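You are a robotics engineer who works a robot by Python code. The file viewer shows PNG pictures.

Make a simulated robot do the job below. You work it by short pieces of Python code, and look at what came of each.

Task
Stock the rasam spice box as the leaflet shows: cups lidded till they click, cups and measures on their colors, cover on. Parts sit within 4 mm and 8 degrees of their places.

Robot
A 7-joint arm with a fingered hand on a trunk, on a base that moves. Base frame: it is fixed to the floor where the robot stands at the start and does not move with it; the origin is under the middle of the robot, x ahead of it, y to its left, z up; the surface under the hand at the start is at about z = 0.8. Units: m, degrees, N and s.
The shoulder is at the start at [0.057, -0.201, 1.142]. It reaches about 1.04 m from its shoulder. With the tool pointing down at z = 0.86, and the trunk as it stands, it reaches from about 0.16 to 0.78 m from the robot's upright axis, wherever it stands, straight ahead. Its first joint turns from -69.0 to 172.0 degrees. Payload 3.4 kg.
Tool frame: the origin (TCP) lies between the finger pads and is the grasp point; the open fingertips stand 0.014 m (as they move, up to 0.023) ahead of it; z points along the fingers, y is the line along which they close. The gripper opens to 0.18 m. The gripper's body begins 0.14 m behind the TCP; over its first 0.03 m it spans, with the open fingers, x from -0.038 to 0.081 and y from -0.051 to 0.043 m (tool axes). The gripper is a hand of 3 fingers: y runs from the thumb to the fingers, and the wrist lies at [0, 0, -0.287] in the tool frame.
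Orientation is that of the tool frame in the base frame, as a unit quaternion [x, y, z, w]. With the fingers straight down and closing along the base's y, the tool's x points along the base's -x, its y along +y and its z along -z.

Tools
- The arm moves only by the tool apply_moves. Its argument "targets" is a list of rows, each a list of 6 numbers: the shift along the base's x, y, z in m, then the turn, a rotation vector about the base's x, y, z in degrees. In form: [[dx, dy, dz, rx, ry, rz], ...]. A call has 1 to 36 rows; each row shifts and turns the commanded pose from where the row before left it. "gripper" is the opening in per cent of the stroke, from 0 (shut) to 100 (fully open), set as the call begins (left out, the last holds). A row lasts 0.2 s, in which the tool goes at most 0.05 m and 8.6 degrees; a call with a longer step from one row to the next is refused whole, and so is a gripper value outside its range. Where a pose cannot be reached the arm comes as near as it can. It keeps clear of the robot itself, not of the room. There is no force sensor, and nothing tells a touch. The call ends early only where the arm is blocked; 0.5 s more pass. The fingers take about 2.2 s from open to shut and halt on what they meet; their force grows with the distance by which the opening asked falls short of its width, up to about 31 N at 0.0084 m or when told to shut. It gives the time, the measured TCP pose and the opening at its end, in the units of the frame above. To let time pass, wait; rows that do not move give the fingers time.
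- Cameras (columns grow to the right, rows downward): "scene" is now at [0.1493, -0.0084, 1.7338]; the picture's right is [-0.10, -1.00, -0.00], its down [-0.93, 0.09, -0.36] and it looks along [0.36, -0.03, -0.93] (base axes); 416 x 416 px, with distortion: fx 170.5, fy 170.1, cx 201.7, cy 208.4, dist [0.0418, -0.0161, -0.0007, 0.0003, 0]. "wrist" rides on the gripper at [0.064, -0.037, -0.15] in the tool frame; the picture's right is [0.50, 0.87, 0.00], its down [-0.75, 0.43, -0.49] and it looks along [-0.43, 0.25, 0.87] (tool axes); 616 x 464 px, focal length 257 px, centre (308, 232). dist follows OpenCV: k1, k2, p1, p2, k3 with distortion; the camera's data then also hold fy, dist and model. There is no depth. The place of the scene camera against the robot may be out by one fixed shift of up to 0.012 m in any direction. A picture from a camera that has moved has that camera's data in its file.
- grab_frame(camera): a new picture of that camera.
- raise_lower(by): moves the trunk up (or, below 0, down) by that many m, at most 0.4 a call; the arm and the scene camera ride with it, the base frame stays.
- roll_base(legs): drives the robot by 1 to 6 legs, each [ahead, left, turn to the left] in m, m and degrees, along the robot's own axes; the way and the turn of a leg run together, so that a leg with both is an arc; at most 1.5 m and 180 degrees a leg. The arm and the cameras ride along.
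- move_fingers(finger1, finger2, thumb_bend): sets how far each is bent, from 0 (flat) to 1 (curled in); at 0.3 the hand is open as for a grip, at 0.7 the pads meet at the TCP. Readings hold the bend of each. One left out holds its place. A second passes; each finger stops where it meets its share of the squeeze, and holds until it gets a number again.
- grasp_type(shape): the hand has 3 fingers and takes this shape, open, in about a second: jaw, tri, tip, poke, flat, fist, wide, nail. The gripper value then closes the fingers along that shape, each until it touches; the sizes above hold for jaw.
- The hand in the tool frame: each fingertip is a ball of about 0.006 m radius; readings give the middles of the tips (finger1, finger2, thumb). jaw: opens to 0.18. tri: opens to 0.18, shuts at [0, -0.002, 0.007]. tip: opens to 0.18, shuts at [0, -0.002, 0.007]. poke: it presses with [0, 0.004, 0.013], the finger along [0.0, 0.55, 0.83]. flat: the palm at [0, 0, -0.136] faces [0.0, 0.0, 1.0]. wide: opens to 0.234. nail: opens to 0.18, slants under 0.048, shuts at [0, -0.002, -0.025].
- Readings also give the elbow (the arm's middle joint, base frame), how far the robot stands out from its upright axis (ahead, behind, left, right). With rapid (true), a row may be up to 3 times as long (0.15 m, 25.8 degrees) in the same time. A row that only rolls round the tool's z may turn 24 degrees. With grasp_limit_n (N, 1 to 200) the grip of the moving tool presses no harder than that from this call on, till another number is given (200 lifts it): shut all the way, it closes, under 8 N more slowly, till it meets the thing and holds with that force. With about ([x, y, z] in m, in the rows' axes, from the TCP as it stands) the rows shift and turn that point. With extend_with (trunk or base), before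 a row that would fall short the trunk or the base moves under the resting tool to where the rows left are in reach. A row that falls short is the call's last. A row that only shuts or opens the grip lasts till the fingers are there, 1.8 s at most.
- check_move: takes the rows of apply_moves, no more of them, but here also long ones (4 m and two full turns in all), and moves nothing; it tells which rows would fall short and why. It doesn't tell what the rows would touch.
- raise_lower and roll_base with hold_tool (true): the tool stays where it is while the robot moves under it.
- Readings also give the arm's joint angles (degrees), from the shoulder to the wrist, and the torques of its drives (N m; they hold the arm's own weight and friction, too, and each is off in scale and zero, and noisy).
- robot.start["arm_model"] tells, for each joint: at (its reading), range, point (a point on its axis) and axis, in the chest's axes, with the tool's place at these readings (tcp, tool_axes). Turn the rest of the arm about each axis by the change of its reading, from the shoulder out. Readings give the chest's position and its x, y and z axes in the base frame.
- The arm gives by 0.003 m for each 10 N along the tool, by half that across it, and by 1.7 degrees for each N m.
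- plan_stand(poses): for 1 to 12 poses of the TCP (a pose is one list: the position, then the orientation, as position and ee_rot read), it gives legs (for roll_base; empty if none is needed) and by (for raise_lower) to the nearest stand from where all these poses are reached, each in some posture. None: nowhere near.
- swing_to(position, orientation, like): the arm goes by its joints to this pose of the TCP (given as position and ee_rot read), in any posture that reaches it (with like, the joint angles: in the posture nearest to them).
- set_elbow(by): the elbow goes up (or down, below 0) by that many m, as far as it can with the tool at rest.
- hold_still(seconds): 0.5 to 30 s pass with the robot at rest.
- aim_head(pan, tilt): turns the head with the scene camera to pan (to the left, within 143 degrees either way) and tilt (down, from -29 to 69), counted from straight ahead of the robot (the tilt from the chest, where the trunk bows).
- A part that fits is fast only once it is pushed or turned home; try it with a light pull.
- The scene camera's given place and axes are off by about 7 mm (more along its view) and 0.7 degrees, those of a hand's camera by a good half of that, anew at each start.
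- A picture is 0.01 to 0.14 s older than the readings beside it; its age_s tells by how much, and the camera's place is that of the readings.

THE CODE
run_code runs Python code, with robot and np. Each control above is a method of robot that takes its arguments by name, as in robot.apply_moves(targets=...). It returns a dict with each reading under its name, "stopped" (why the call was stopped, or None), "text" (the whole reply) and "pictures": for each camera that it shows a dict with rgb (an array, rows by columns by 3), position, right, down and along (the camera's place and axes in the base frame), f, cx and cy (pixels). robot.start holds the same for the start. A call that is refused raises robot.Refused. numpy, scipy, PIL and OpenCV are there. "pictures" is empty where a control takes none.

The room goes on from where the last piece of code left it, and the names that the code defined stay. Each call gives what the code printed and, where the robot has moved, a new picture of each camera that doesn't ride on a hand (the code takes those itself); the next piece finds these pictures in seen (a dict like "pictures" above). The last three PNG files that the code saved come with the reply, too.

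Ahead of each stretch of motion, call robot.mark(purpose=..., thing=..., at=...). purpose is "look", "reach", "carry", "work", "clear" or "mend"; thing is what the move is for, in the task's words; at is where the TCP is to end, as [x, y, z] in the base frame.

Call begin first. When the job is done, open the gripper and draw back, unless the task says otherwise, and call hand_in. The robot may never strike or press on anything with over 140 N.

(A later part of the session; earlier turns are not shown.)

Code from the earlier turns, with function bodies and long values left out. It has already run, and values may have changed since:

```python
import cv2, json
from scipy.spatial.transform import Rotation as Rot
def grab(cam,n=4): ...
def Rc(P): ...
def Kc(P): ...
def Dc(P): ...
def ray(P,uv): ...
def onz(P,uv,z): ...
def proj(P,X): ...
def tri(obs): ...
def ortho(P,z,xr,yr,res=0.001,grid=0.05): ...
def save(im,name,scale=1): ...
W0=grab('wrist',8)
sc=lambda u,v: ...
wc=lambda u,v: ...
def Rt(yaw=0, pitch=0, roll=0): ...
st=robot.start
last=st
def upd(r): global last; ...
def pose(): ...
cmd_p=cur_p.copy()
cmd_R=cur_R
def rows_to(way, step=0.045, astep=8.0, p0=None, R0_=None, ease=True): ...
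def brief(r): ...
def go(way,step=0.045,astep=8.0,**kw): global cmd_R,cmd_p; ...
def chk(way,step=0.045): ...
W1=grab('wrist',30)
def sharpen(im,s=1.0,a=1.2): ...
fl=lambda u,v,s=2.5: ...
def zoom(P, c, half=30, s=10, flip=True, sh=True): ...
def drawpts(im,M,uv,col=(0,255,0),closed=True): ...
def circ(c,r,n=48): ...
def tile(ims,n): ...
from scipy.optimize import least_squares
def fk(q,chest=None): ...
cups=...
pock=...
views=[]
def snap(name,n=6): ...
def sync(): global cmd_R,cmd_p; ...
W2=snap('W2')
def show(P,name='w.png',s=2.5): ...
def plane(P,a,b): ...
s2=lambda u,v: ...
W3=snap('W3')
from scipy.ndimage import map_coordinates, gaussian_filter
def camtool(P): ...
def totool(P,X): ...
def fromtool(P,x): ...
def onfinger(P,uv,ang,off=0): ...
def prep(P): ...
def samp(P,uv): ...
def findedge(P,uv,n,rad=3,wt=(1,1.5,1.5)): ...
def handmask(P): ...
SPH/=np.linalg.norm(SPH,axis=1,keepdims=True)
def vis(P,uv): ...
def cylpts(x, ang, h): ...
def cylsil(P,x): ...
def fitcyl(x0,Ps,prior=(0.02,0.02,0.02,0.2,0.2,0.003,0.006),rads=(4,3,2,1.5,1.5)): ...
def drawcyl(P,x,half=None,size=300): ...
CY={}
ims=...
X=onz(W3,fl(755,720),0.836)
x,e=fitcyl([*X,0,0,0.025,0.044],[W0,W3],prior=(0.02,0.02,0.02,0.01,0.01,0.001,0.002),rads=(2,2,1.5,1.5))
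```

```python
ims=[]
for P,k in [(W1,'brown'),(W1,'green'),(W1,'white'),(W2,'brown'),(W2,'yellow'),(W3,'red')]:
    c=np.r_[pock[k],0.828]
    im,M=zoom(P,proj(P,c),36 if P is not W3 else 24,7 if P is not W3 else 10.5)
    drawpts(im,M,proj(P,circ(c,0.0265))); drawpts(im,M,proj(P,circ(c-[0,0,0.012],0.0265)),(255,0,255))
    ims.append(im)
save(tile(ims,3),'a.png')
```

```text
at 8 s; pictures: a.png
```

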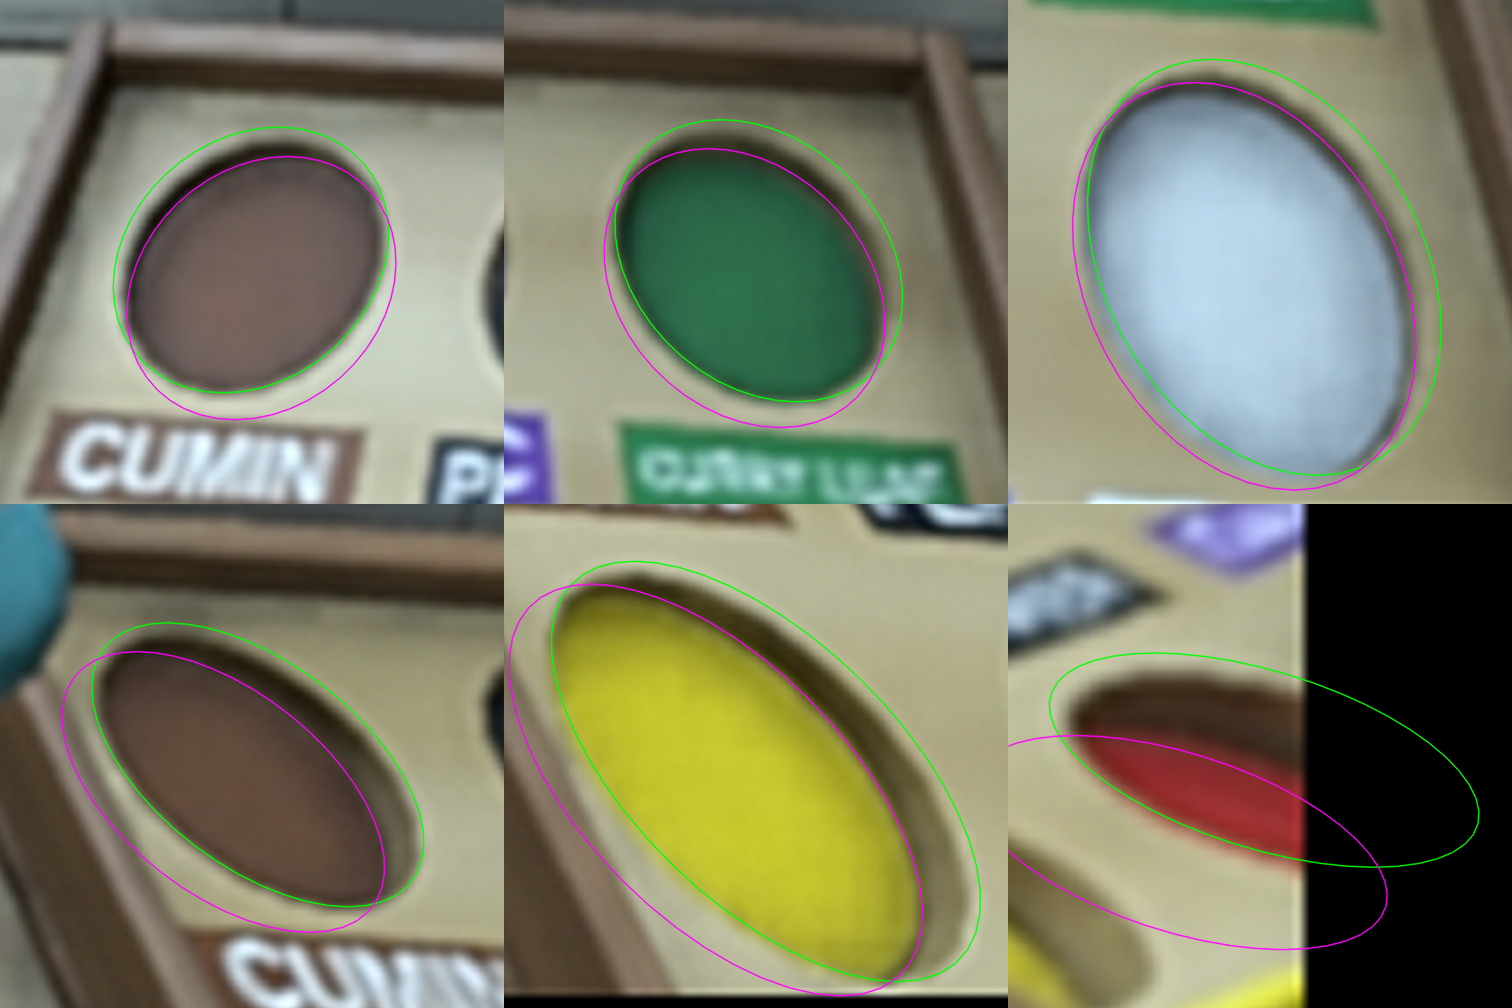

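```python
def grip(g,n=None,rows=1):
    kw={} if n is None else {'grasp_limit_n':n}
    r=upd(robot.apply_moves(targets=[[0]*6]*rows,gripper=g,**kw)); brief(r); print('tips',r['fingertips']); return r
r=go([((0.4365,0.457,0.865),None,0.04),((0.4365,0.457,0.832),None,0.018)])
W4=snap('W4')
r=grip(0,12)
W5=snap('W5')
save(tile([sharpen(np.ascontiguousarray(P['rgb'][::-1,::-1]))[180:420,130:490] for P in (W4,W5)],1),'a.png',3)
```

```text
t 8.9 p [0.4353 0.455  0.8329] err mm [-1.2 -2.   0.9] rot err [-0.1 -0.1  0.1] grip 0.0825 q [102.2, 18.4, -98.4, 126.7, 89.8, -82.0, 77.9] base [0.014, 0.3882, -0.1]
t 10.8 p [0.4354 0.4549 0.8327] err mm [-1.1 -2.1  0.7] rot err [-0.1 -0.1  0.1] grip 0.0436 q [102.2, 18.5, -98.4, 126.8, 89.7, -82.0, 78.0] base [0.014, 0.3882, -0.1]
tips [[0.0259, 0.0144, 0.0076], [-0.0254, 0.0152, 0.0069], [-0.0001, -0.0236, 0.0058]]
at 11 s; pictures: scene, a.png
```

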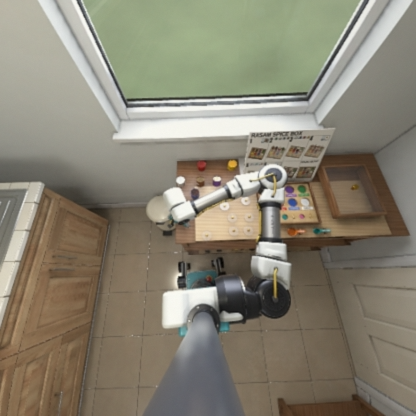

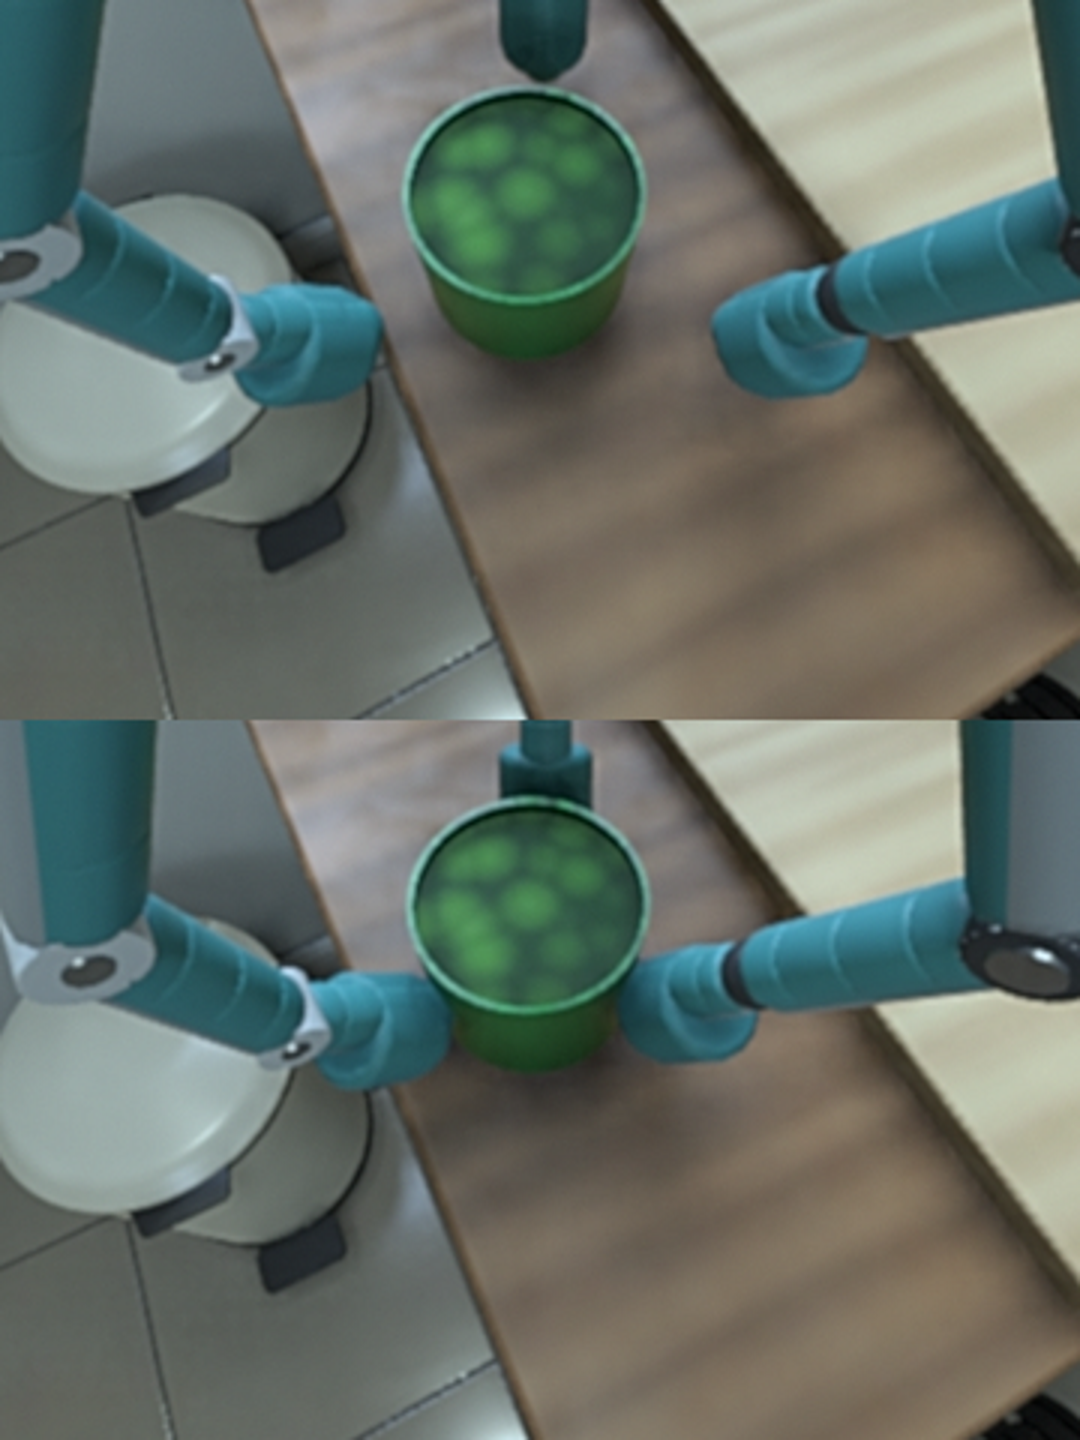

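```python
def cuppts(x,ang,h):
    # x: top centre(3), tilt(2), r_top, H, r_bot
    R=Rot.from_rotvec([x[3],x[4],0]).as_matrix(); r=np.where(h>0.5,x[7],x[5])
    return x[:3]+np.c_[r*np.cos(ang),r*np.sin(ang),-h*x[6]]@R.T
def cupsil(P,x):
    R=Rot.from_rotvec([x[3],x[4],0]).as_matrix(); c=R.T@(P['position']-x[:3]); a0=np.arctan2(c[1],c[0]); da=np.arccos(min(1,x[5]/np.hypot(c[0],c[1])))
    A=list(np.linspace(a0+da-0.1,a0+2*np.pi-da+0.1,40))+list(np.linspace(a0-da+0.15,a0+da-0.15,24)); H=[0]*40+[1]*24
    A,H=np.array(A),np.array(H,float); uv=proj(P,cuppts(x,A,H)); t=proj(P,cuppts(x,A+0.01,H))-uv
    t/=np.linalg.norm(t,axis=1,keepdims=True); n=np.c_[t[:,1],-t[:,0]]
    cc=np.where(H[:,None]>0.5,proj(P,x[:3]-R[:,2]*x[6]),proj(P,x[:3])); n*=np.sign(((uv-cc)*n).sum(1))[:,None]
    return A,H,uv,n
def findouter(P,uv,n,rad=3):
    # outermost strong edge: half-way point from the background colour
    ts=np.arange(rad+1.5,-rad-1.51,-0.25)
    v=samp(P,uv[:,None,:]+ts[None,:,None]*n[:,None,:])*np.array([1,1.5,1.5])
    g=np.linalg.norm(v[:,4:]-v[:,:-4],axis=-1); t=ts[2:-2]
    out=[];st_=[]
    for gi in g:
        pk=[i for i in range(1,len(gi)-1) if gi[i]>=gi[i-1] and gi[i]>gi[i+1] and gi[i]>0.45*gi.max()]
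        if not pk: out.append(0); st_.append(0); continue
        i=pk[0]; den=gi[i-1]-2*gi[i]+gi[i+1]; d=0.5*(gi[i-1]-gi[i+1])/den if den<-1e-9 else 0
        out.append(t[i]-0.25*d); st_.append(gi[i])
    return uv+np.array(out)[:,None]*n,np.array(st_)
def fitcup(x0,Ps,prior,rads=(4,3,2,1.5,1.5),usemask=True):
    x0=np.array(x0,float); x=x0.copy()
    for rad in rads:
        D=[]
        for P in Ps:
            A,H,uv,n=cupsil(P,x); e,g=findouter(P,uv,n,rad); ok=(g>2)&(vis(P,uv) if usemask else True)
            D.append((P,A[ok],H[ok],e[ok],n[ok]))
        def f(x): return np.concatenate([((proj(P,cuppts(x,A,H))-e)*n).sum(1) for P,A,H,e,n in D if len(A)]+[(x-x0)/np.array(prior)*0.5])
        s_=least_squares(f,x,loss='soft_l1',f_scale=0.3,x_scale=[.001]*3+[.02]*2+[.001]*3); x=s_.x
    return x,float(np.median(abs(s_.fun)))
def drawcup(P,x,size=400,extra=None):
    c=proj(P,x[:3]-[0,0,x[6]/2]); half=1.9*0.025*256.7/((x[:3]-P['position'])@P['along'])
    im,M=zoom(P,c,half,size/2/half); a=np.linspace(0,2*np.pi,48)
    drawpts(im,M,proj(P,cuppts(x,a,0*a)),(255,0,0)); drawpts(im,M,proj(P,cuppts(x,a,0*a+1)),(255,0,255))
    for e in (extra or []): drawpts(im,M,proj(P,e),(0,255,255))
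    return im
def pc(x,e=0): print(x[:3].round(4),np.degrees(x[3:5]).round(1),x[5:].round(4),round(e,2))
x0=[0.435,0.4575,0.836,0,0,0.0255,0.044,0.0235]
xa,e=fitcup(x0,[W3,W4],(0.02,0.02,0.02,0.002,0.002,0.01,0.02,0.01)); pc(xa,e)
xb,e=fitcup(xa,[W5],(0.02,0.02,0.002,0.1,0.1,0.00001,0.00001,0.00001)); pc(xb,e)
def tipcircle(t):
    t=np.array(t); A=2*(t[1:,:2]-t[0,:2]); b=(t[1:,:2]**2).sum(1)-(t[0,:2]**2).sum(); c=np.linalg.solve(A,b); return c,np.linalg.norm(t[0,:2]-c)
def camtcp(P): return P['position']-P['tR'].apply([0.064,-0.037,-0.15])
print(tipcircle(W5['tips']), totool(W5,xb[:3]), W5['tR'].inv().apply(xb[:3]-camtcp(W5)), camtcp(W5), camtcp(W4))
save(tile([drawcup(W3,xa,500),drawcup(W4,xa,500),drawcup(W5,xb,500)],3),'a.png')
```

```text
[0.4332 0.4592 0.8443] [-0.1  0. ] [0.0245 0.0419 0.0237] 0.27
[0.4349 0.4576 0.8442] [-0.6  1.5] [0.0245 0.0419 0.0237] 0.11
(array([8.42097249e-05, 4.16869861e-03]), np.float64(0.02776930960027058)) [ 0.00256458  0.0009613  -0.01148312] [ 0.00220059 -0.00047711 -0.0137357 ] [0.43646584 0.455934   0.83044823] [0.43646584 0.456134   0.83074823]
at 11 s; pictures: a.png
```

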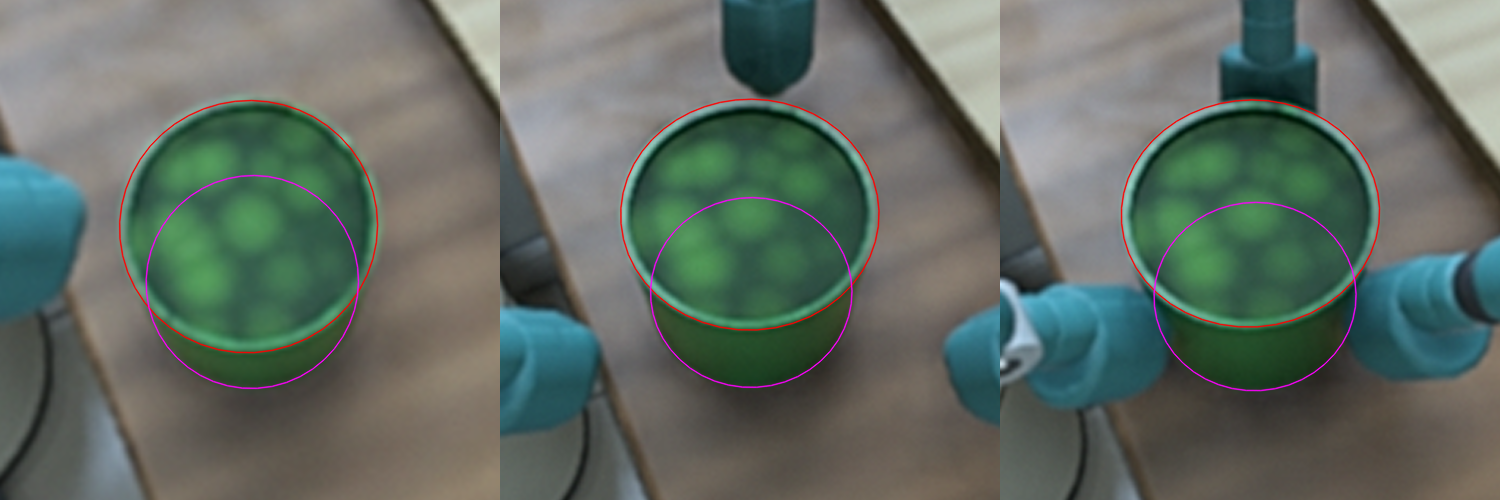

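```python
def smooth_rows(pts,R1=None,vmax=0.045,v0=0.012,v1=0.012,acc=0.012,rad=0.05,rwin=(0.15,0.85),astep=8.0):
    P=[cmd_p.copy()]+[np.array(p,float) for p in pts]
    C=[P[0]]
    for i in range(1,len(P)-1):
        a,b,c=P[i-1],P[i],P[i+1]; la,lc=np.linalg.norm(a-b),np.linalg.norm(c-b)
        ra=min(rad,la*(0.7 if i==1 else 0.5)); rc=min(rad,lc*(0.7 if i==len(P)-2 else 0.5))
        s_,e_=b+(a-b)/la*ra,b+(c-b)/lc*rc
        C+=[(1-t)**2*s_+2*t*(1-t)*b+t*t*e_ for t in np.linspace(0,1,12)]
    C.append(P[-1]); C=np.array(C); L=np.r_[0,np.cumsum(np.linalg.norm(np.diff(C,axis=0),axis=1))]
    R1=cmd_R if R1 is None else R1; rv=(R1*cmd_R.inv()).as_rotvec(degrees=True); ang=np.linalg.norm(rv)
    for n in range(1,37):
        k=np.arange(n); v=np.minimum(vmax,np.minimum(v0+acc*k,v1+acc*(n-1-k)))
        if v.sum()>=L[-1]:
            s_=np.r_[0,np.cumsum(v)]/v.sum()
            u=np.clip((np.arange(n+1)/n-rwin[0])/(rwin[1]-rwin[0]),0,1)
            if ang*np.diff(u).max()<=astep: break
    else: raise Exception('too long')
    X=np.stack([np.interp(s_*L[-1],L,C[:,i]) for i in range(3)],1)
    return np.c_[np.diff(X,axis=0),np.diff(u)[:,None]*rv].tolist(),P[-1],R1
def fly(pts,R1=None,gripper=None,limit=None,check=True,**kw):
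    global cmd_p,cmd_R
    rows,p,R=smooth_rows(pts,R1,**kw)
    if check:
        t=robot.check_move(targets=rows)['text']
        if not t.startswith('every row'): print(t); raise Exception('not in reach')
    k={} if gripper is None else {'gripper':gripper}
    if limit: k['grasp_limit_n']=limit
    r=upd(robot.apply_moves(targets=rows,**k)); cmd_p,cmd_R=p,R; brief(r); return r
def crop(P,s=3,box=(150,440,110,510)): return cv2.resize(sharpen(np.ascontiguousarray(P['rgb'][::-1,::-1]),1,0.8)[box[0]:box[1],box[2]:box[3]],None,fx=s,fy=s,interpolation=cv2.INTER_CUBIC)
robot.mark(purpose='carry',thing='green curry leaf cup',at=[0.5545,-0.251,0.857])
r=fly([(0.4365,0.457,0.925),(0.555,-0.252,0.925),(0.555,-0.252,0.89)])
print(r['fingertips'])
W6=snap('W6'); show(W6)
```

```text
t 16.1 p [ 0.5546 -0.2529  0.8889] err mm [-0.4 -0.9 -1.1] rot err [-0.1 -0.1  0.1] grip 0.0431 q [105.8, 77.1, -94.9, 82.6, 91.0, -93.6, -24.5] base [0.014, 0.3882, -0.1]
[[0.0259, 0.0157, 0.0072], [-0.0267, 0.0159, 0.0073], [-0.0003, -0.0233, 0.0058]]
at 16 s; pictures: scene, w.png
```

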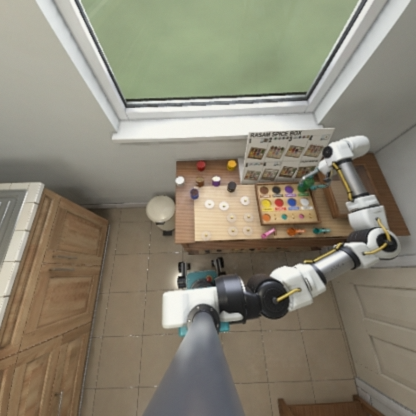

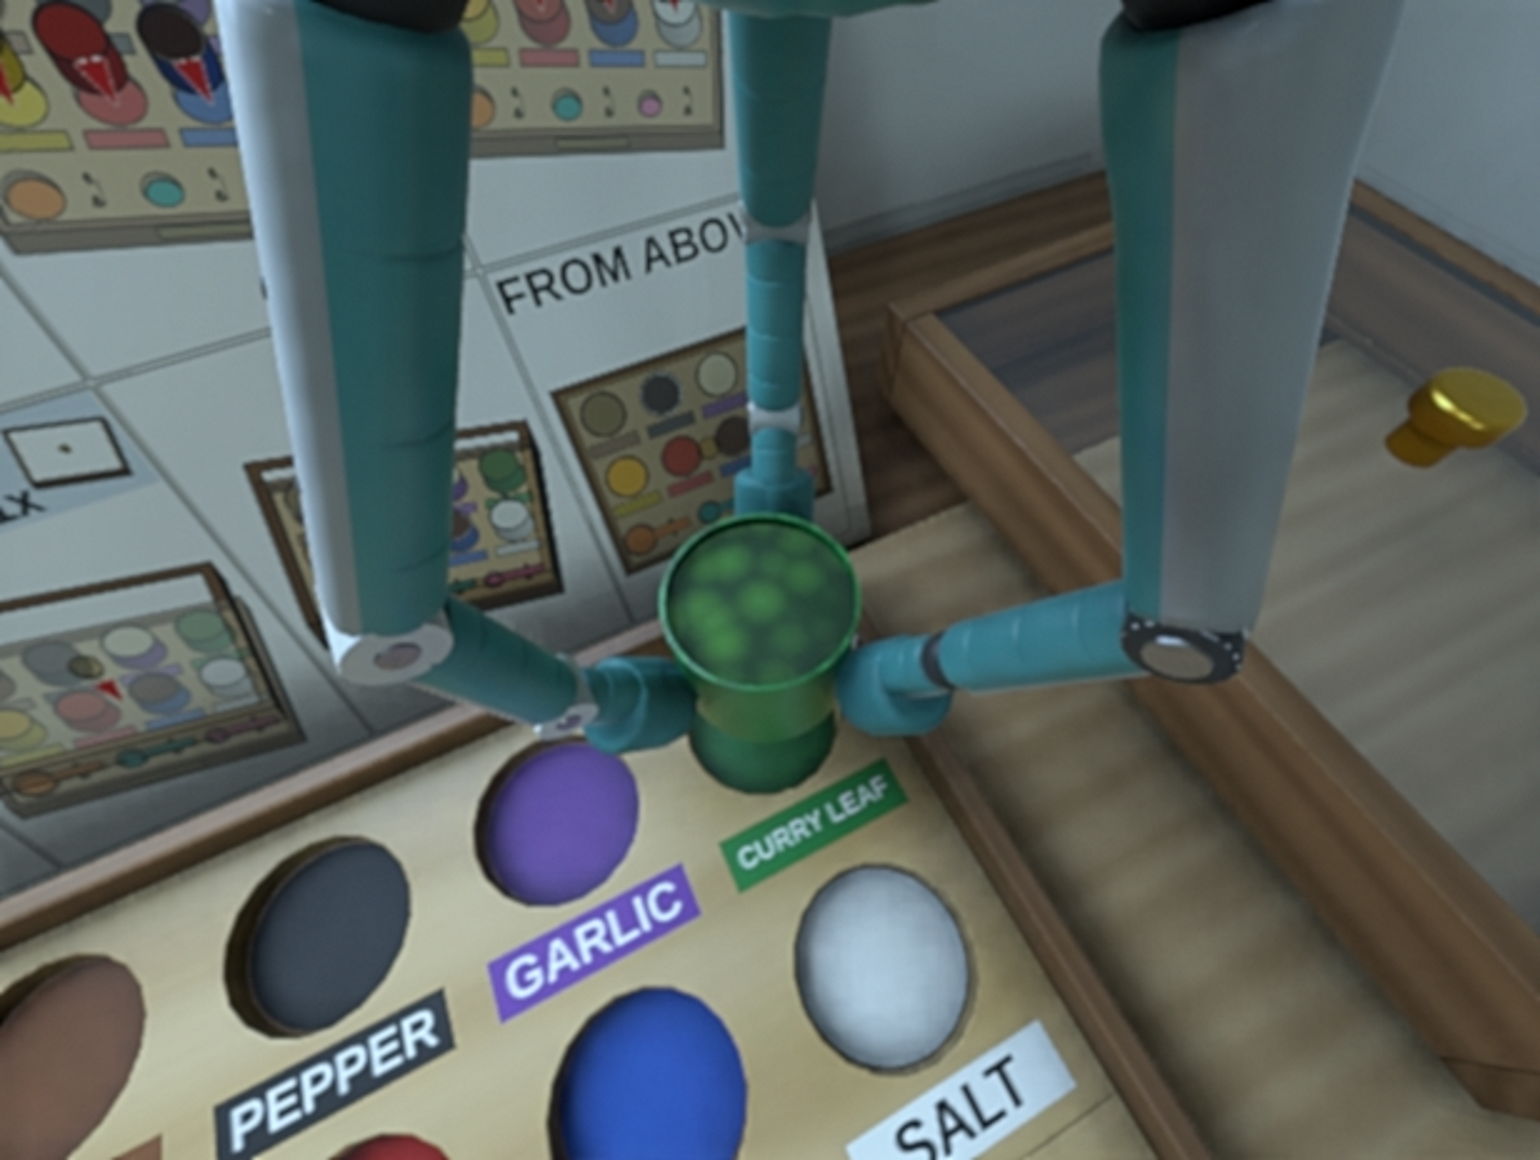

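```python
PN=['brown','black','purple','green','yellow','red','blue','white']
def pcen(b,k):
    i=PN.index(k); u=-(i%4-1.5)*b[4]; v=(0.5-i//4)*b[5]; c,s_=np.cos(b[2]),np.sin(b[2])
    return np.array([b[0]+c*v-s_*u,b[1]+s_*v+c*u,b[3]])
box=np.array([0.5215,-0.141,np.radians(-3.6),0.826,0.072,0.08,0.0255])
for P in views:
    P.setdefault('pos0',P['position'].copy()); P.setdefault('R0',Rc(P))
def adj(P,ext,dv=np.zeros(6)):
    Q=dict(P); R=Rot.from_rotvec(dv[3:]).as_matrix()@P['R0']@Rot.from_rotvec(ext[3:]).as_matrix()
    Q['position']=P['pos0']+P['R0']@ext[:3]+dv[:3]; Q['right'],Q['down'],Q['along']=R.T; return Q
def ringobs(P,c,r,rad,n=36,thr=3,finder=None):
    A=np.linspace(0,2*np.pi,n,endpoint=False); X=c+r*np.c_[np.cos(A),np.sin(A),0*A]
    uv=proj(P,X); t=proj(P,c+r*np.c_[np.cos(A+.01),np.sin(A+.01),0*A])-uv
    if uv.min()<-5000: return A[:0],uv[:0],uv[:0]
    t/=np.linalg.norm(t,axis=1,keepdims=True); nn=np.c_[t[:,1],-t[:,0]]; nn*=np.sign(((uv-proj(P,c))*nn).sum(1))[:,None]
    ok=vis(P,uv)
    if not ok.any(): return A[:0],uv[:0],uv[:0]
    e,g=(finder or findouter)(P,uv,nn,rad); ok&=g>thr
    return A[ok],e[ok],nn[ok]
for P in views: prep(P); vis(P,np.zeros((1,2)))
# knobs
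lids={'l1':(0.5203,0.081),'l2':(0.499,0.2087),'l3':(0.5205,0.290)}
for k,uv in {'l4':(683,199),'l5':(582,121),'l6':(745,103),'l7':(656,25),'l8':(901,203)}.items(): lids[k]=tuple(onz(W0,wc(*uv),0.822)[:2])
KN={}; ims=[]
for k,v in lids.items():
    x,e=fitcyl([*v,0.827,0,0,0.006,0.013],[W0,W1,W2,W3,W4],prior=(0.01,0.01,0.01,0.001,0.001,0.002,0.005),rads=(3,2,1.5,1.5)); KN[k]=x; print(k,end=' '); pc(x,e)
    if k in('l1','l2','l3','l8'): ims+=[drawcyl(P,x,14,250) for P in (W0,W1,W2,W3,W4)]
save(tile(ims,5),'a.png')
```

```text
l1 [0.5195 0.0811 0.8286] [-0.  0.] [0.0055 0.0093] 0.25
l2 [0.4994 0.2087 0.8267] [ 0. -0.] [0.0055 0.0091] 0.19
l3 [0.5195 0.2896 0.8257] [-0.  0.] [0.0055 0.01  ] 0.33
l4 [0.4248 0.1758 0.8265] [ 0. -0.] [0.0053 0.0078] 0.08
l5 [0.4192 0.0815 0.8266] [-0.  0.] [0.0053 0.0103] 0.06
l6 [0.3465 0.1813 0.8296] [0. 0.] [0.0051 0.011 ] 0.53
l7 [0.3452 0.1004 0.8265] [-0.  0.] [0.0056 0.0066] 0.08
l8 [0.3361 0.33   0.8278] [ 0. -0.] [0.0059 0.0101] 0.32
at 16 s; pictures: a.png
```

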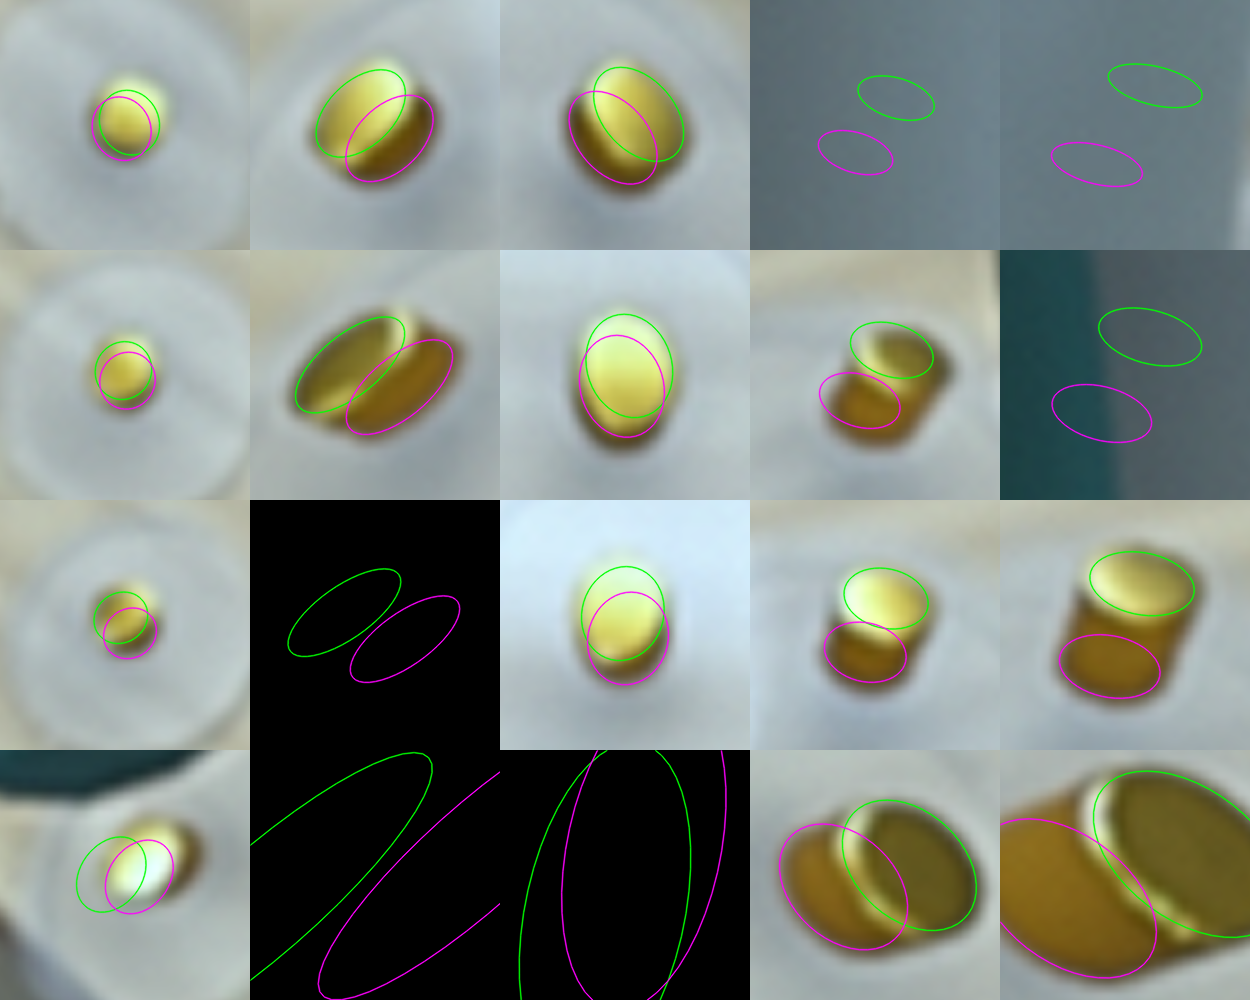

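```python
def knobobs(P,x,rad):
    if (x[:3]-P['position'])@P['along']<0.03: return None
    A,H,uv,n=cylsil(P,x); cc=proj(P,x[:3]-[0,0,x[6]/2]); n=n*np.sign(((uv-cc)*n).sum(1))[:,None]
    ok=vis(P,uv)
    if ok.mean()<0.9: return None
    e,g=findouter(P,uv,n,rad); ok&=g>4
    if ok.mean()<0.6: return None
    return A[ok],H[ok],e[ok],n[ok]
LN=list(lids)
def BA(Ps,pk,kn,ext0,box0,K0,kd0,cupv=None,cup0=None,rads=(4,3,2,2),sig=(0.0008,0.12)):
    nv=len(Ps)
    z0=np.r_[ext0,box0,np.array([K0[k][:2] for k in LN]).ravel(),kd0,cup0,np.zeros(6*nv)]
    def un(z):
        kd=z[29:32]
        return z[:6],z[6:13],{k:np.r_[z[13+2*i:15+2*i],kd[0],0,0,kd[1],kd[2]] for i,k in enumerate(LN)},z[32:40],z[40:].reshape(nv,6)
    sg=np.r_[[0.003]*3,[np.radians(0.35)]*3,[0.05]*7,[0.02]*16,[0.02,0.002,0.003],[0.02,0.02,0.02,0.001,0.001,0.005,0.01,0.005],np.tile([sig[0]]*3+[np.radians(sig[1])]*3,nv)]
    zp=z0.copy(); zp[:6]=0; z=z0.copy()
    for rad in rads:
        ext,b,K,cx,dv=un(z); D=[]
        for j,P in enumerate(Ps):
            Q=adj(P,ext,dv[j])
            for k in pk.get(P['name'],[]):
                A,e,n=ringobs(Q,pcen(b,k),b[6],rad)
                if len(A)>5: D.append((j,'p',k,A,None,e,n))
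            for k in kn.get(P['name'],[]):
                o=knobobs(Q,K[k],rad)
                if o is not None: D.append((j,'k',k,*o))
            if P['name'] in (cupv or []):
                A,H,uv,n=cupsil(Q,cx); e,g=findouter(Q,uv,n,rad); ok=(g>2)&vis(P,uv); D.append((j,'c','g',A[ok],H[ok],e[ok],n[ok]))
        def f(z,split=False):
            ext,b,K,cx,dv=un(z); Qs=[adj(P,ext,dv[j]) for j,P in enumerate(Ps)]; o=[]
            for j,ty,k,A,H,e,n in D:
                X=pcen(b,k)+b[6]*np.c_[np.cos(A),np.sin(A),0*A] if ty=='p' else (cylpts(K[k],A,H) if ty=='k' else cuppts(cx,A,H))
                r_=((proj(Qs[j],X)-e)*n).sum(1)
                r_=np.sign(r_)*np.sqrt(2*0.09*(np.sqrt(1+r_**2/0.09)-1))
                o.append(r_/(0.7 if ty=='p' else 1.0))
            if split: return o
            return np.concatenate(o+[(z-zp)/sg])
        s_=least_squares(f,z,x_scale=np.minimum(sg,0.002),max_nfev=15); z=s_.x
    cov=np.linalg.inv(s_.jac.T@s_.jac); sd=np.sqrt(np.diag(cov))
    print([(Ps[d[0]]['name'],d[2],round(float(np.sqrt((o**2).mean())),2)) for d,o in zip(D,f(z,True))])
    return un(z),sd
pk={'W0':['brown','black','purple','green','yellow','red'],'W1':PN,'W2':['brown','black','yellow'],'W6':['brown','black','purple','blue','white']}
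kn={'W0':LN,'W1':['l1','l2'],'W2':['l1','l2','l3'],'W3':['l2','l3','l4','l5','l8'],'W4':['l3','l8','l4']}
Ps=[W0,W1,W2,W3,W4,W6]
(ext,box,K,cx,dv),sd=BA(Ps,pk,kn,np.zeros(6),box,KN,[0.828,0.006,0.012],['W3','W4'],xa)
np.set_printoptions(suppress=True,precision=4,linewidth=150)
print('ext',ext[:3]*1000,np.degrees(ext[3:]),'sd',sd[:3]*1000,np.degrees(sd[3:6])); print('box',box,np.degrees(box[2]),sd[6:13]*1000); print(K); pc(cx); print(sd[32:40]*1000); print(dv[:,:3]*1000,np.degrees(dv[:,3:]))
```

```text
[('W0', 'brown', 0.29), ('W0', 'black', 0.37), ('W0', 'purple', 0.65), ('W0', 'green', 0.25), ('W0', 'yellow', 0.34), ('W0', 'red', 0.43), ('W0', 'l1', 0.28), ('W0', 'l2', 0.39), ('W0', 'l3', 0.38), ('W0', 'l4', 0.29), ('W0', 'l5', 0.23), ('W0', 'l6', 0.4), ('W0', 'l7', 0.24), ('W0', 'l8', 0.33), ('W1', 'brown', 0.26), ('W1', 'black', 0.28), ('W1', 'purple', 0.63), ('W1', 'green', 0.47), ('W1', 'yellow', 0.28), ('W1', 'red', 0.29), ('W1', 'blue', 0.59), ('W1', 'white', 0.63), ('W1', 'l1', 0.27), ('W1', 'l2', 0.28), ('W2', 'brown', 0.49), ('W2', 'black', 0.4), ('W2', 'yellow', 0.3), ('W2', 'l1', 0.22), ('W2', 'l2', 0.24), ('W2', 'l3', 0.25), ('W3', 'l3', 0.27), ('W3', 'l8', 0.33), ('W3', 'g', 0.41), ('W4', 'l3', 0.24), ('W4', 'l8', 0.52), ('W4', 'g', 0.43), ('W6', 'brown', 0.37), ('W6', 'black', 0.45), ('W6', 'purple', 0.35), ('W6', 'blue', 0.43), ('W6', 'white', 0.56)]
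ext [ 2.7999  2.2497 -1.9737] [-0.1963  0.4069  0.2749] sd [1.2222 1.5872 1.8496] [0.1203 0.0841 0.0901]
box [ 0.5218 -0.134  -0.0651  0.8279  0.0717  0.0799  0.0255] -3.7277069800984557 [1.2376 1.2662 1.6402 2.1507 0.1438 0.1846 0.0573]
{'l1': array([0.52  , 0.0881, 0.8322, 0.    , 0.    , 0.0056, 0.01  ]), 'l2': array([0.4991, 0.2154, 0.8322, 0.    , 0.    , 0.0056, 0.01  ]), 'l3': array([0.52  , 0.2961, 0.8322, 0.    , 0.    , 0.0056, 0.01  ]), 'l4': array([0.4242, 0.1824, 0.8322, 0.    , 0.    , 0.0056, 0.01  ]), 'l5': array([0.4188, 0.0886, 0.8322, 0.    , 0.    , 0.0056, 0.01  ]), 'l6': array([0.3495, 0.1872, 0.8322, 0.    , 0.    , 0.0056, 0.01  ]), 'l7': array([0.3448, 0.1076, 0.8322, 0.    , 0.    , 0.0056, 0.01  ]), 'l8': array([0.34  , 0.335 , 0.8322, 0.    , 0.    , 0.0056, 0.01  ])}
[0.4367 0.4619 0.8476] [-0.1  0. ] [0.0244 0.0425 0.0233] 0
[1.4402 1.3328 3.0404 0.9932 0.9981 0.3756 2.1525 0.5089]
[[ 0.0455  0.0239  0.3   ]
 [-0.3663 -0.2032  0.1892]
 [-0.3079  0.1316  0.1025]
 [ 0.176  -0.1137 -0.0748]
 [ 0.1064 -0.1836  0.1524]
 [ 0.3316  0.2557 -0.6816]] [[-0.0144 -0.0461 -0.0681]
 [-0.005   0.0677  0.0369]
 [ 0.0126  0.0233  0.0563]
 [-0.007  -0.017  -0.0265]
 [-0.0387 -0.0524  0.0252]
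 [ 0.0519 -0.0278 -0.0199]]
at 16 s; pictures: none, as the robot has not moved
```

```python
EXT=ext.copy(); DV={P['name']:dv[j] for j,P in enumerate(Ps)}
def A_(P): return adj(P,EXT,DV.get(P['name'],np.zeros(6)))
CU={}; ims=[]
for k in ['black','blue','white','red','yellow','purple','brown']:
    c=CY[k]; x0=np.r_[c[:3]+[0,0.006,0.006],c[3:5] if k in('purple','brown') else [0,0],0.0255,0.044,0.024]
    tl=0.2 if k in('purple','brown') else 0.002
    Qs=[A_(P) for P in ([W0,W2,W3,W4] if k not in ('brown','blue') else [W0,W2,W3]+([W1] if k=='brown' else []))]
    x,e=fitcup(x0,Qs,(0.02,0.02,0.02,tl,tl,0.005,0.01,0.005),rads=(3,2,2,1.5)); CU[k]=x; print(k,end=' '); pc(x,e)
    ims+=[drawcup(Q,x,220) for Q in [A_(P) for P in (W0,W2,W3)]]
save(tile(ims,6),'a.png')
for k,o in {'tabBL':[(W0,(685,373)),(W2,(538,590)),(W3,(446,226)),(W1,(123,580))],'boardBL':[(W0,(643,542)),(W2,(593,781))],'leafBL':[(W0,(945,712)),(W2,(1038,798)),(W1,(447,782))],'standback':[(W0,(1037,540)),(W2,(985,604))]}.items():
    print(k,*tri([(A_(P),fl(*uv)) for P,uv in o]))
```

```text
black [0.6077 0.1555 0.8549] [-0.  0.] [0.0236 0.0423 0.0239] 0.19
blue [0.5859 0.3765 0.8557] [-0. -0.] [0.0258 0.0425 0.0247] 0.23
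white [0.6824 0.4554 0.8436] [ 0. -0.] [0.0258 0.0433 0.0251] 0.18
red [0.7797 0.3199 0.8417] [ 0. -0.] [0.0253 0.0411 0.0233] 0.22
yellow [0.7622 0.1297 0.842 ] [ 0.1 -0. ] [0.0259 0.0424 0.0233] 0.35
purple [0.6686 0.2383 0.8476] [ 1.9 21.5] [0.0258 0.0453 0.0224] 0.37
brown [0.6711 0.3372 0.8477] [ 2.2 14.6] [0.0244 0.0421 0.0242] 0.34
tabBL [0.8461 0.4696 0.8002] [0.7, 0.9, 0.9, 0.3]
boardBL [0.6455 0.377  0.811 ] [0.1, 0.2]
leafBL [0.6371 0.0888 0.8023] [0.8, 1.1, 1.0]
standback [0.8273 0.0759 0.7989] [0.3, 0.3]
at 16 s; pictures: a.png
```

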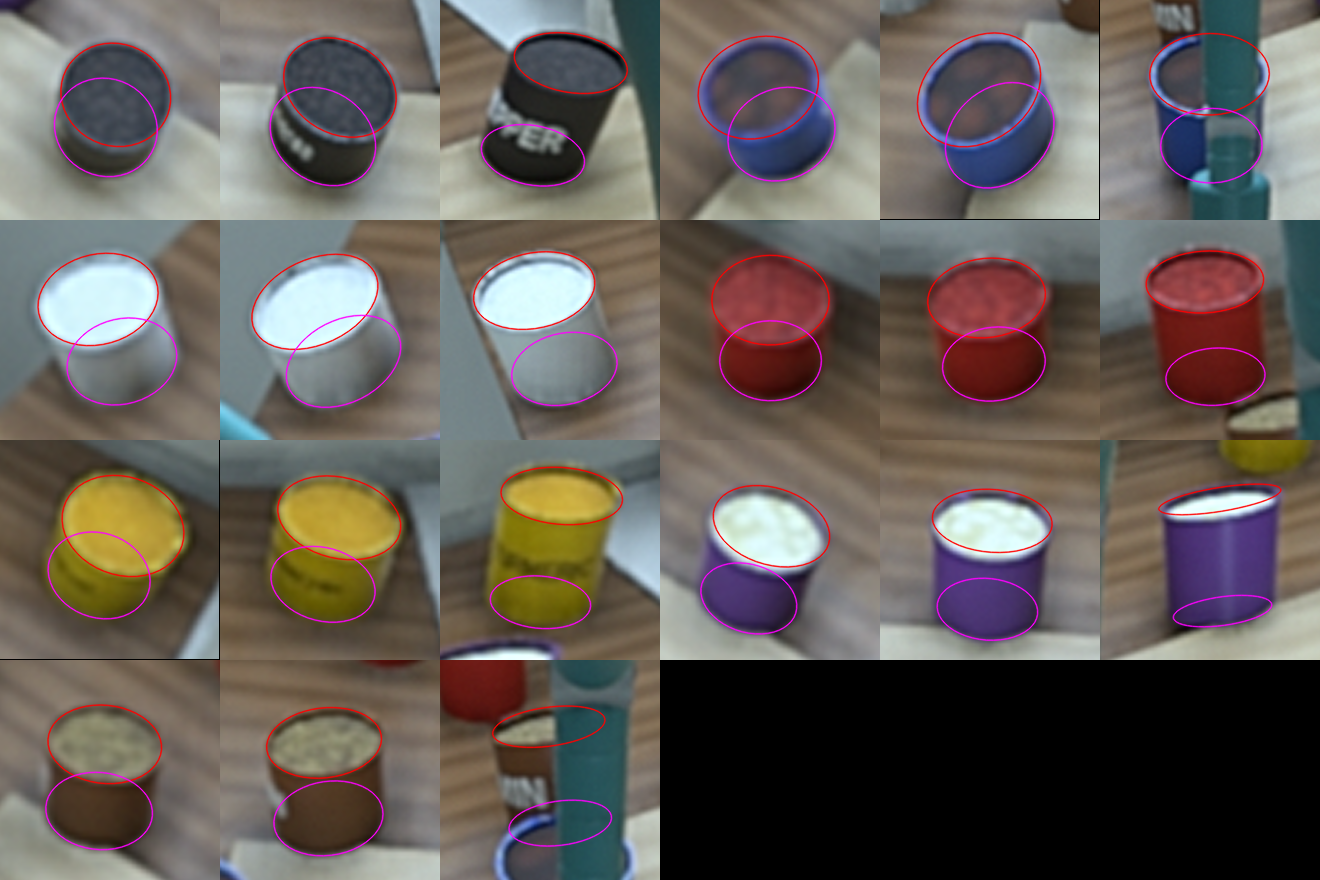

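```python
DV['W5']=DV['W4']
xa,e=fitcup([0.436,0.461,0.843,0,0,0.025,0.043,0.024],[A_(W4)],(0.02,0.02,0.00001,0.00001,0.00001,0.01,0.00001,0.01)); pc(xa,e)
xb,e=fitcup(xa,[A_(W5)],(0.02,0.02,0.002,0.1,0.1,0.00001,0.00001,0.00001)); pc(xb,e)
print('in tool',W5['tR'].inv().apply(xb[:3]-camtcp(W5)))
x0=xb.copy(); x0[:3]=xb[:3]-camtcp(W5)+camtcp(W6)
xc,e=fitcup(x0,[A_(W6)],(0.02,0.02,0.002,0.1,0.1,0.00001,0.00001,0.00001),rads=(2,2,1.5,1.5)); pc(xc,e)
print('in tool',W6['tR'].inv().apply(xc[:3]-camtcp(W6)),tipcircle(W6['tips']))
def foot(x): return x[:3]-Rot.from_rotvec([x[3],x[4],0]).as_matrix()[:,2]*x[6]
print('foot',foot(xc),'pocket',pcen(box,'green'),camtcp(W6))
save(drawcup(A_(W6),xc,900,[circ(pcen(box,'green'),box[6])]),'a.png')
```

```text
[0.4391 0.4607 0.843 ] [0. 0.] [0.0252 0.043  0.0246] 0.11
[0.4401 0.4591 0.8436] [-0.5  0.5] [0.0252 0.043  0.0246] 0.11
in tool [ 0.0008  0.0048 -0.0131]
[ 0.5611 -0.2486  0.9008] [-0.7  0.9] [0.0252 0.043  0.0246] 0.12
in tool [ 0.0015  0.0067 -0.0125] (array([-0.0004,  0.0051]), np.float64(0.02839538516929783))
foot [ 0.5604 -0.2492  0.8578] pocket [ 0.5547 -0.2439  0.8279] [ 0.5561 -0.2533  0.8883]
at 16 s; pictures: a.png
```

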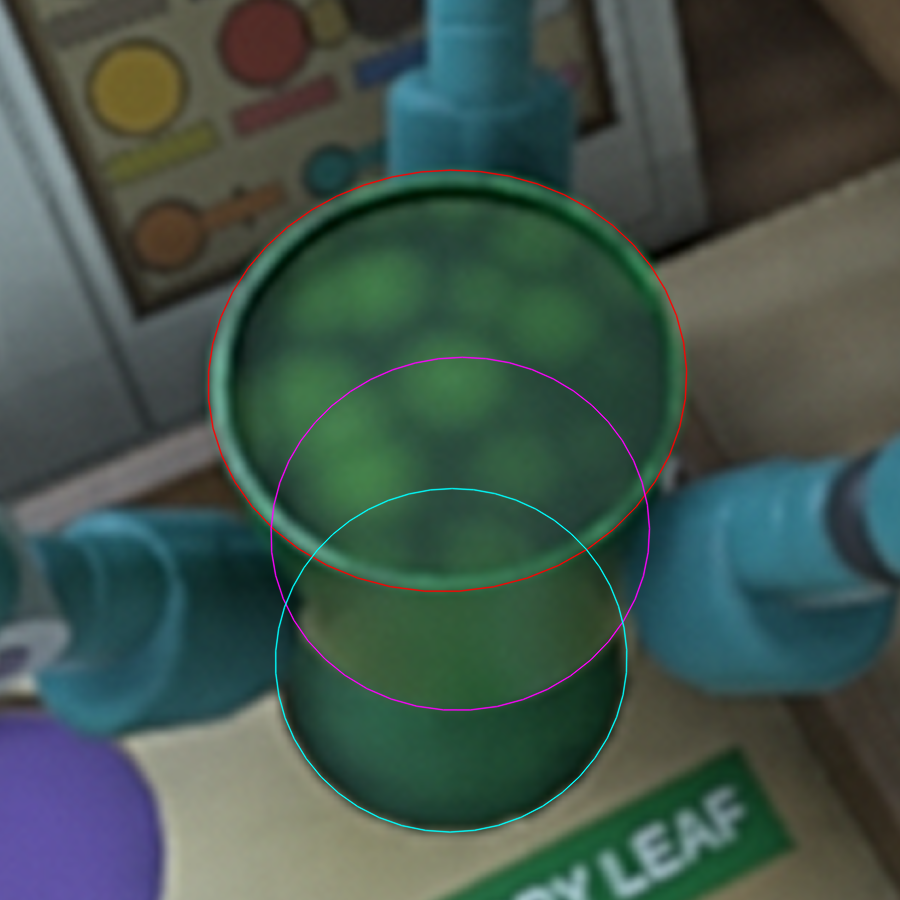

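```python
r=go([(cmd_p+[-0.0057,0.0053,-0.015],None),(cmd_p+[-0.0057,0.0053,-0.0265],None)])
W7=snap('W7')
def localbox(P,ks,b0=None,rads=(3,2,1.5),zsig=0.0006):
    # refit box x,y (and a little z, angle) in this one view
    Q=A_(P); b0=box.copy() if b0 is None else b0; b=b0.copy()
    for rad in rads:
        D=[(k,*ringobs(Q,pcen(b,k),b[6],rad)) for k in ks]; D=[d for d in D if len(d[1])>5]
        def f(z):
            bb=np.r_[z,b0[4:]]
            return np.concatenate([((proj(Q,pcen(bb,k)+bb[6]*np.c_[np.cos(A),np.sin(A),0*A])-e)*n).sum(1) for k,A,e,n in D]+[(z-b0[:4])/np.array([0.005,0.005,0.003,zsig])*0.5])
        s_=least_squares(f,b[:4],loss='soft_l1',f_scale=0.4,x_scale=[.001,.001,.005,.001]); b=np.r_[s_.x,b0[4:]]
    print('box shift mm',((b-b0)[[0,1,3]]*1000).round(1),'deg',round(np.degrees(b[2]-b0[2]),2),'res',round(float(np.median(abs(s_.fun))),2),[(d[0],len(d[1])) for d in D])
    return b
def heldcup(P,Pprev,xprev,zs=0.002):
    Rr=P['tR']*Pprev['tR'].inv()
    x0=xprev.copy(); x0[:3]=Rr.apply(xprev[:3]-A_(Pprev)['position'])+A_(P)['position']
    up=Rr.apply(Rot.from_rotvec([xprev[3],xprev[4],0]).as_matrix()[:,2]); x0[3:5]=[-np.arcsin(up[1]),np.arcsin(up[0])]
    x,e=fitcup(x0,[A_(P)],(0.02,0.02,zs,0.1,0.1,0.00001,0.00001,0.00001),rads=(3,2,1.5,1.5)); pc(x,e); return x
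b7=localbox(W7,['black','purple','blue','white','brown','red'])
x7=heldcup(W7,W6,xc)
print('foot',foot(x7),'pocket',pcen(b7,'green'),'diff mm',(pcen(b7,'green')-foot(x7))*1000,camtcp(W7))
save(np.hstack([drawcup(A_(W7),x7,750,[circ(pcen(b7,'green'),box[6])]),zoom(W7,proj(A_(W7),x7[:3]-[0,0,0.0215]),75,5)[0]]),'a.png')
```

```text
t 17.1 p [ 0.5492 -0.2475  0.8633] err mm [-0.1 -0.8 -0.2] rot err [-0.1 -0.1  0.1] grip 0.0428 q [103.1, 78.4, -95.3, 85.5, 90.7, -90.5, -23.0] base [0.014, 0.3882, -0.1]
Traceback (most recent call last):
  File "code22", line 20, in <module>
    b7=localbox(W7,['black','purple','blue','white','brown','red'])
  File "code22", line 6, in localbox
    Q=A_(P); b0=box.copy() if b0 is None else b0; b=b0.copy()
  File "code20", line 3, in A_
    def A_(P): return adj(P,EXT,DV.get(P['name'],np.zeros(6)))
                      ~~~^^^^^^^^^^^^^^^^^^^^^^^^^^^^^^^^^^^^^
  File "code18", line 10, in adj
    Q=dict(P); R=Rot.from_rotvec(dv[3:]).as_matrix()@P['R0']@Rot.from_rotvec(ext[3:]).as_matrix()
                                                     ~^^^^^^
KeyError: 'R0'
at 17 s; pictures: scene
```

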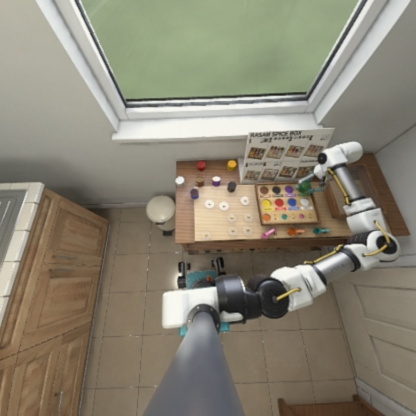

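```python
def snap(name=None,n=6):
    P=grab('wrist',n); P['tp'],P['tR']=pose(); P['name']=name or 'V%d'%len(views); P['base']=list(last['robot x, y, heading']); P['tips']=np.array(last['fingertips'])
    P['pos0']=P['position'].copy(); P['R0']=Rc(P); P['cmd']=(cmd_p.copy(),cmd_R); prep(P); vis(P,np.zeros((1,2))); views.append(P); return P
views.pop(); W7=snap('W7')
b7=localbox(W7,['black','purple','blue','white','brown','red'])
x7=heldcup(W7,W6,xc)
print('foot',foot(x7),'pocket',pcen(b7,'green'),'diff mm',(pcen(b7,'green')-foot(x7))*1000,camtcp(W7))
save(np.hstack([drawcup(A_(W7),x7,750,[circ(pcen(b7,'green'),box[6])]),zoom(W7,proj(A_(W7),x7[:3]-[0,0,0.0215]),75,5)[0]]),'a.png')
```

```text
box shift mm [ 0.7 -0.2  0.2] deg 0.03 res 0.37 [('black', 36), ('purple', 23), ('blue', 23), ('white', 35), ('brown', 13), ('red', 7)]
[ 0.5559 -0.2419  0.8765] [-1.   3.8] [0.0252 0.043  0.0246] 0.2
foot [ 0.553  -0.2427  0.8336] pocket [ 0.5555 -0.2441  0.8281] diff mm [ 2.4565 -1.4304 -5.5199] [ 0.5507 -0.2461  0.862 ]
at 17 s; pictures: a.png
```

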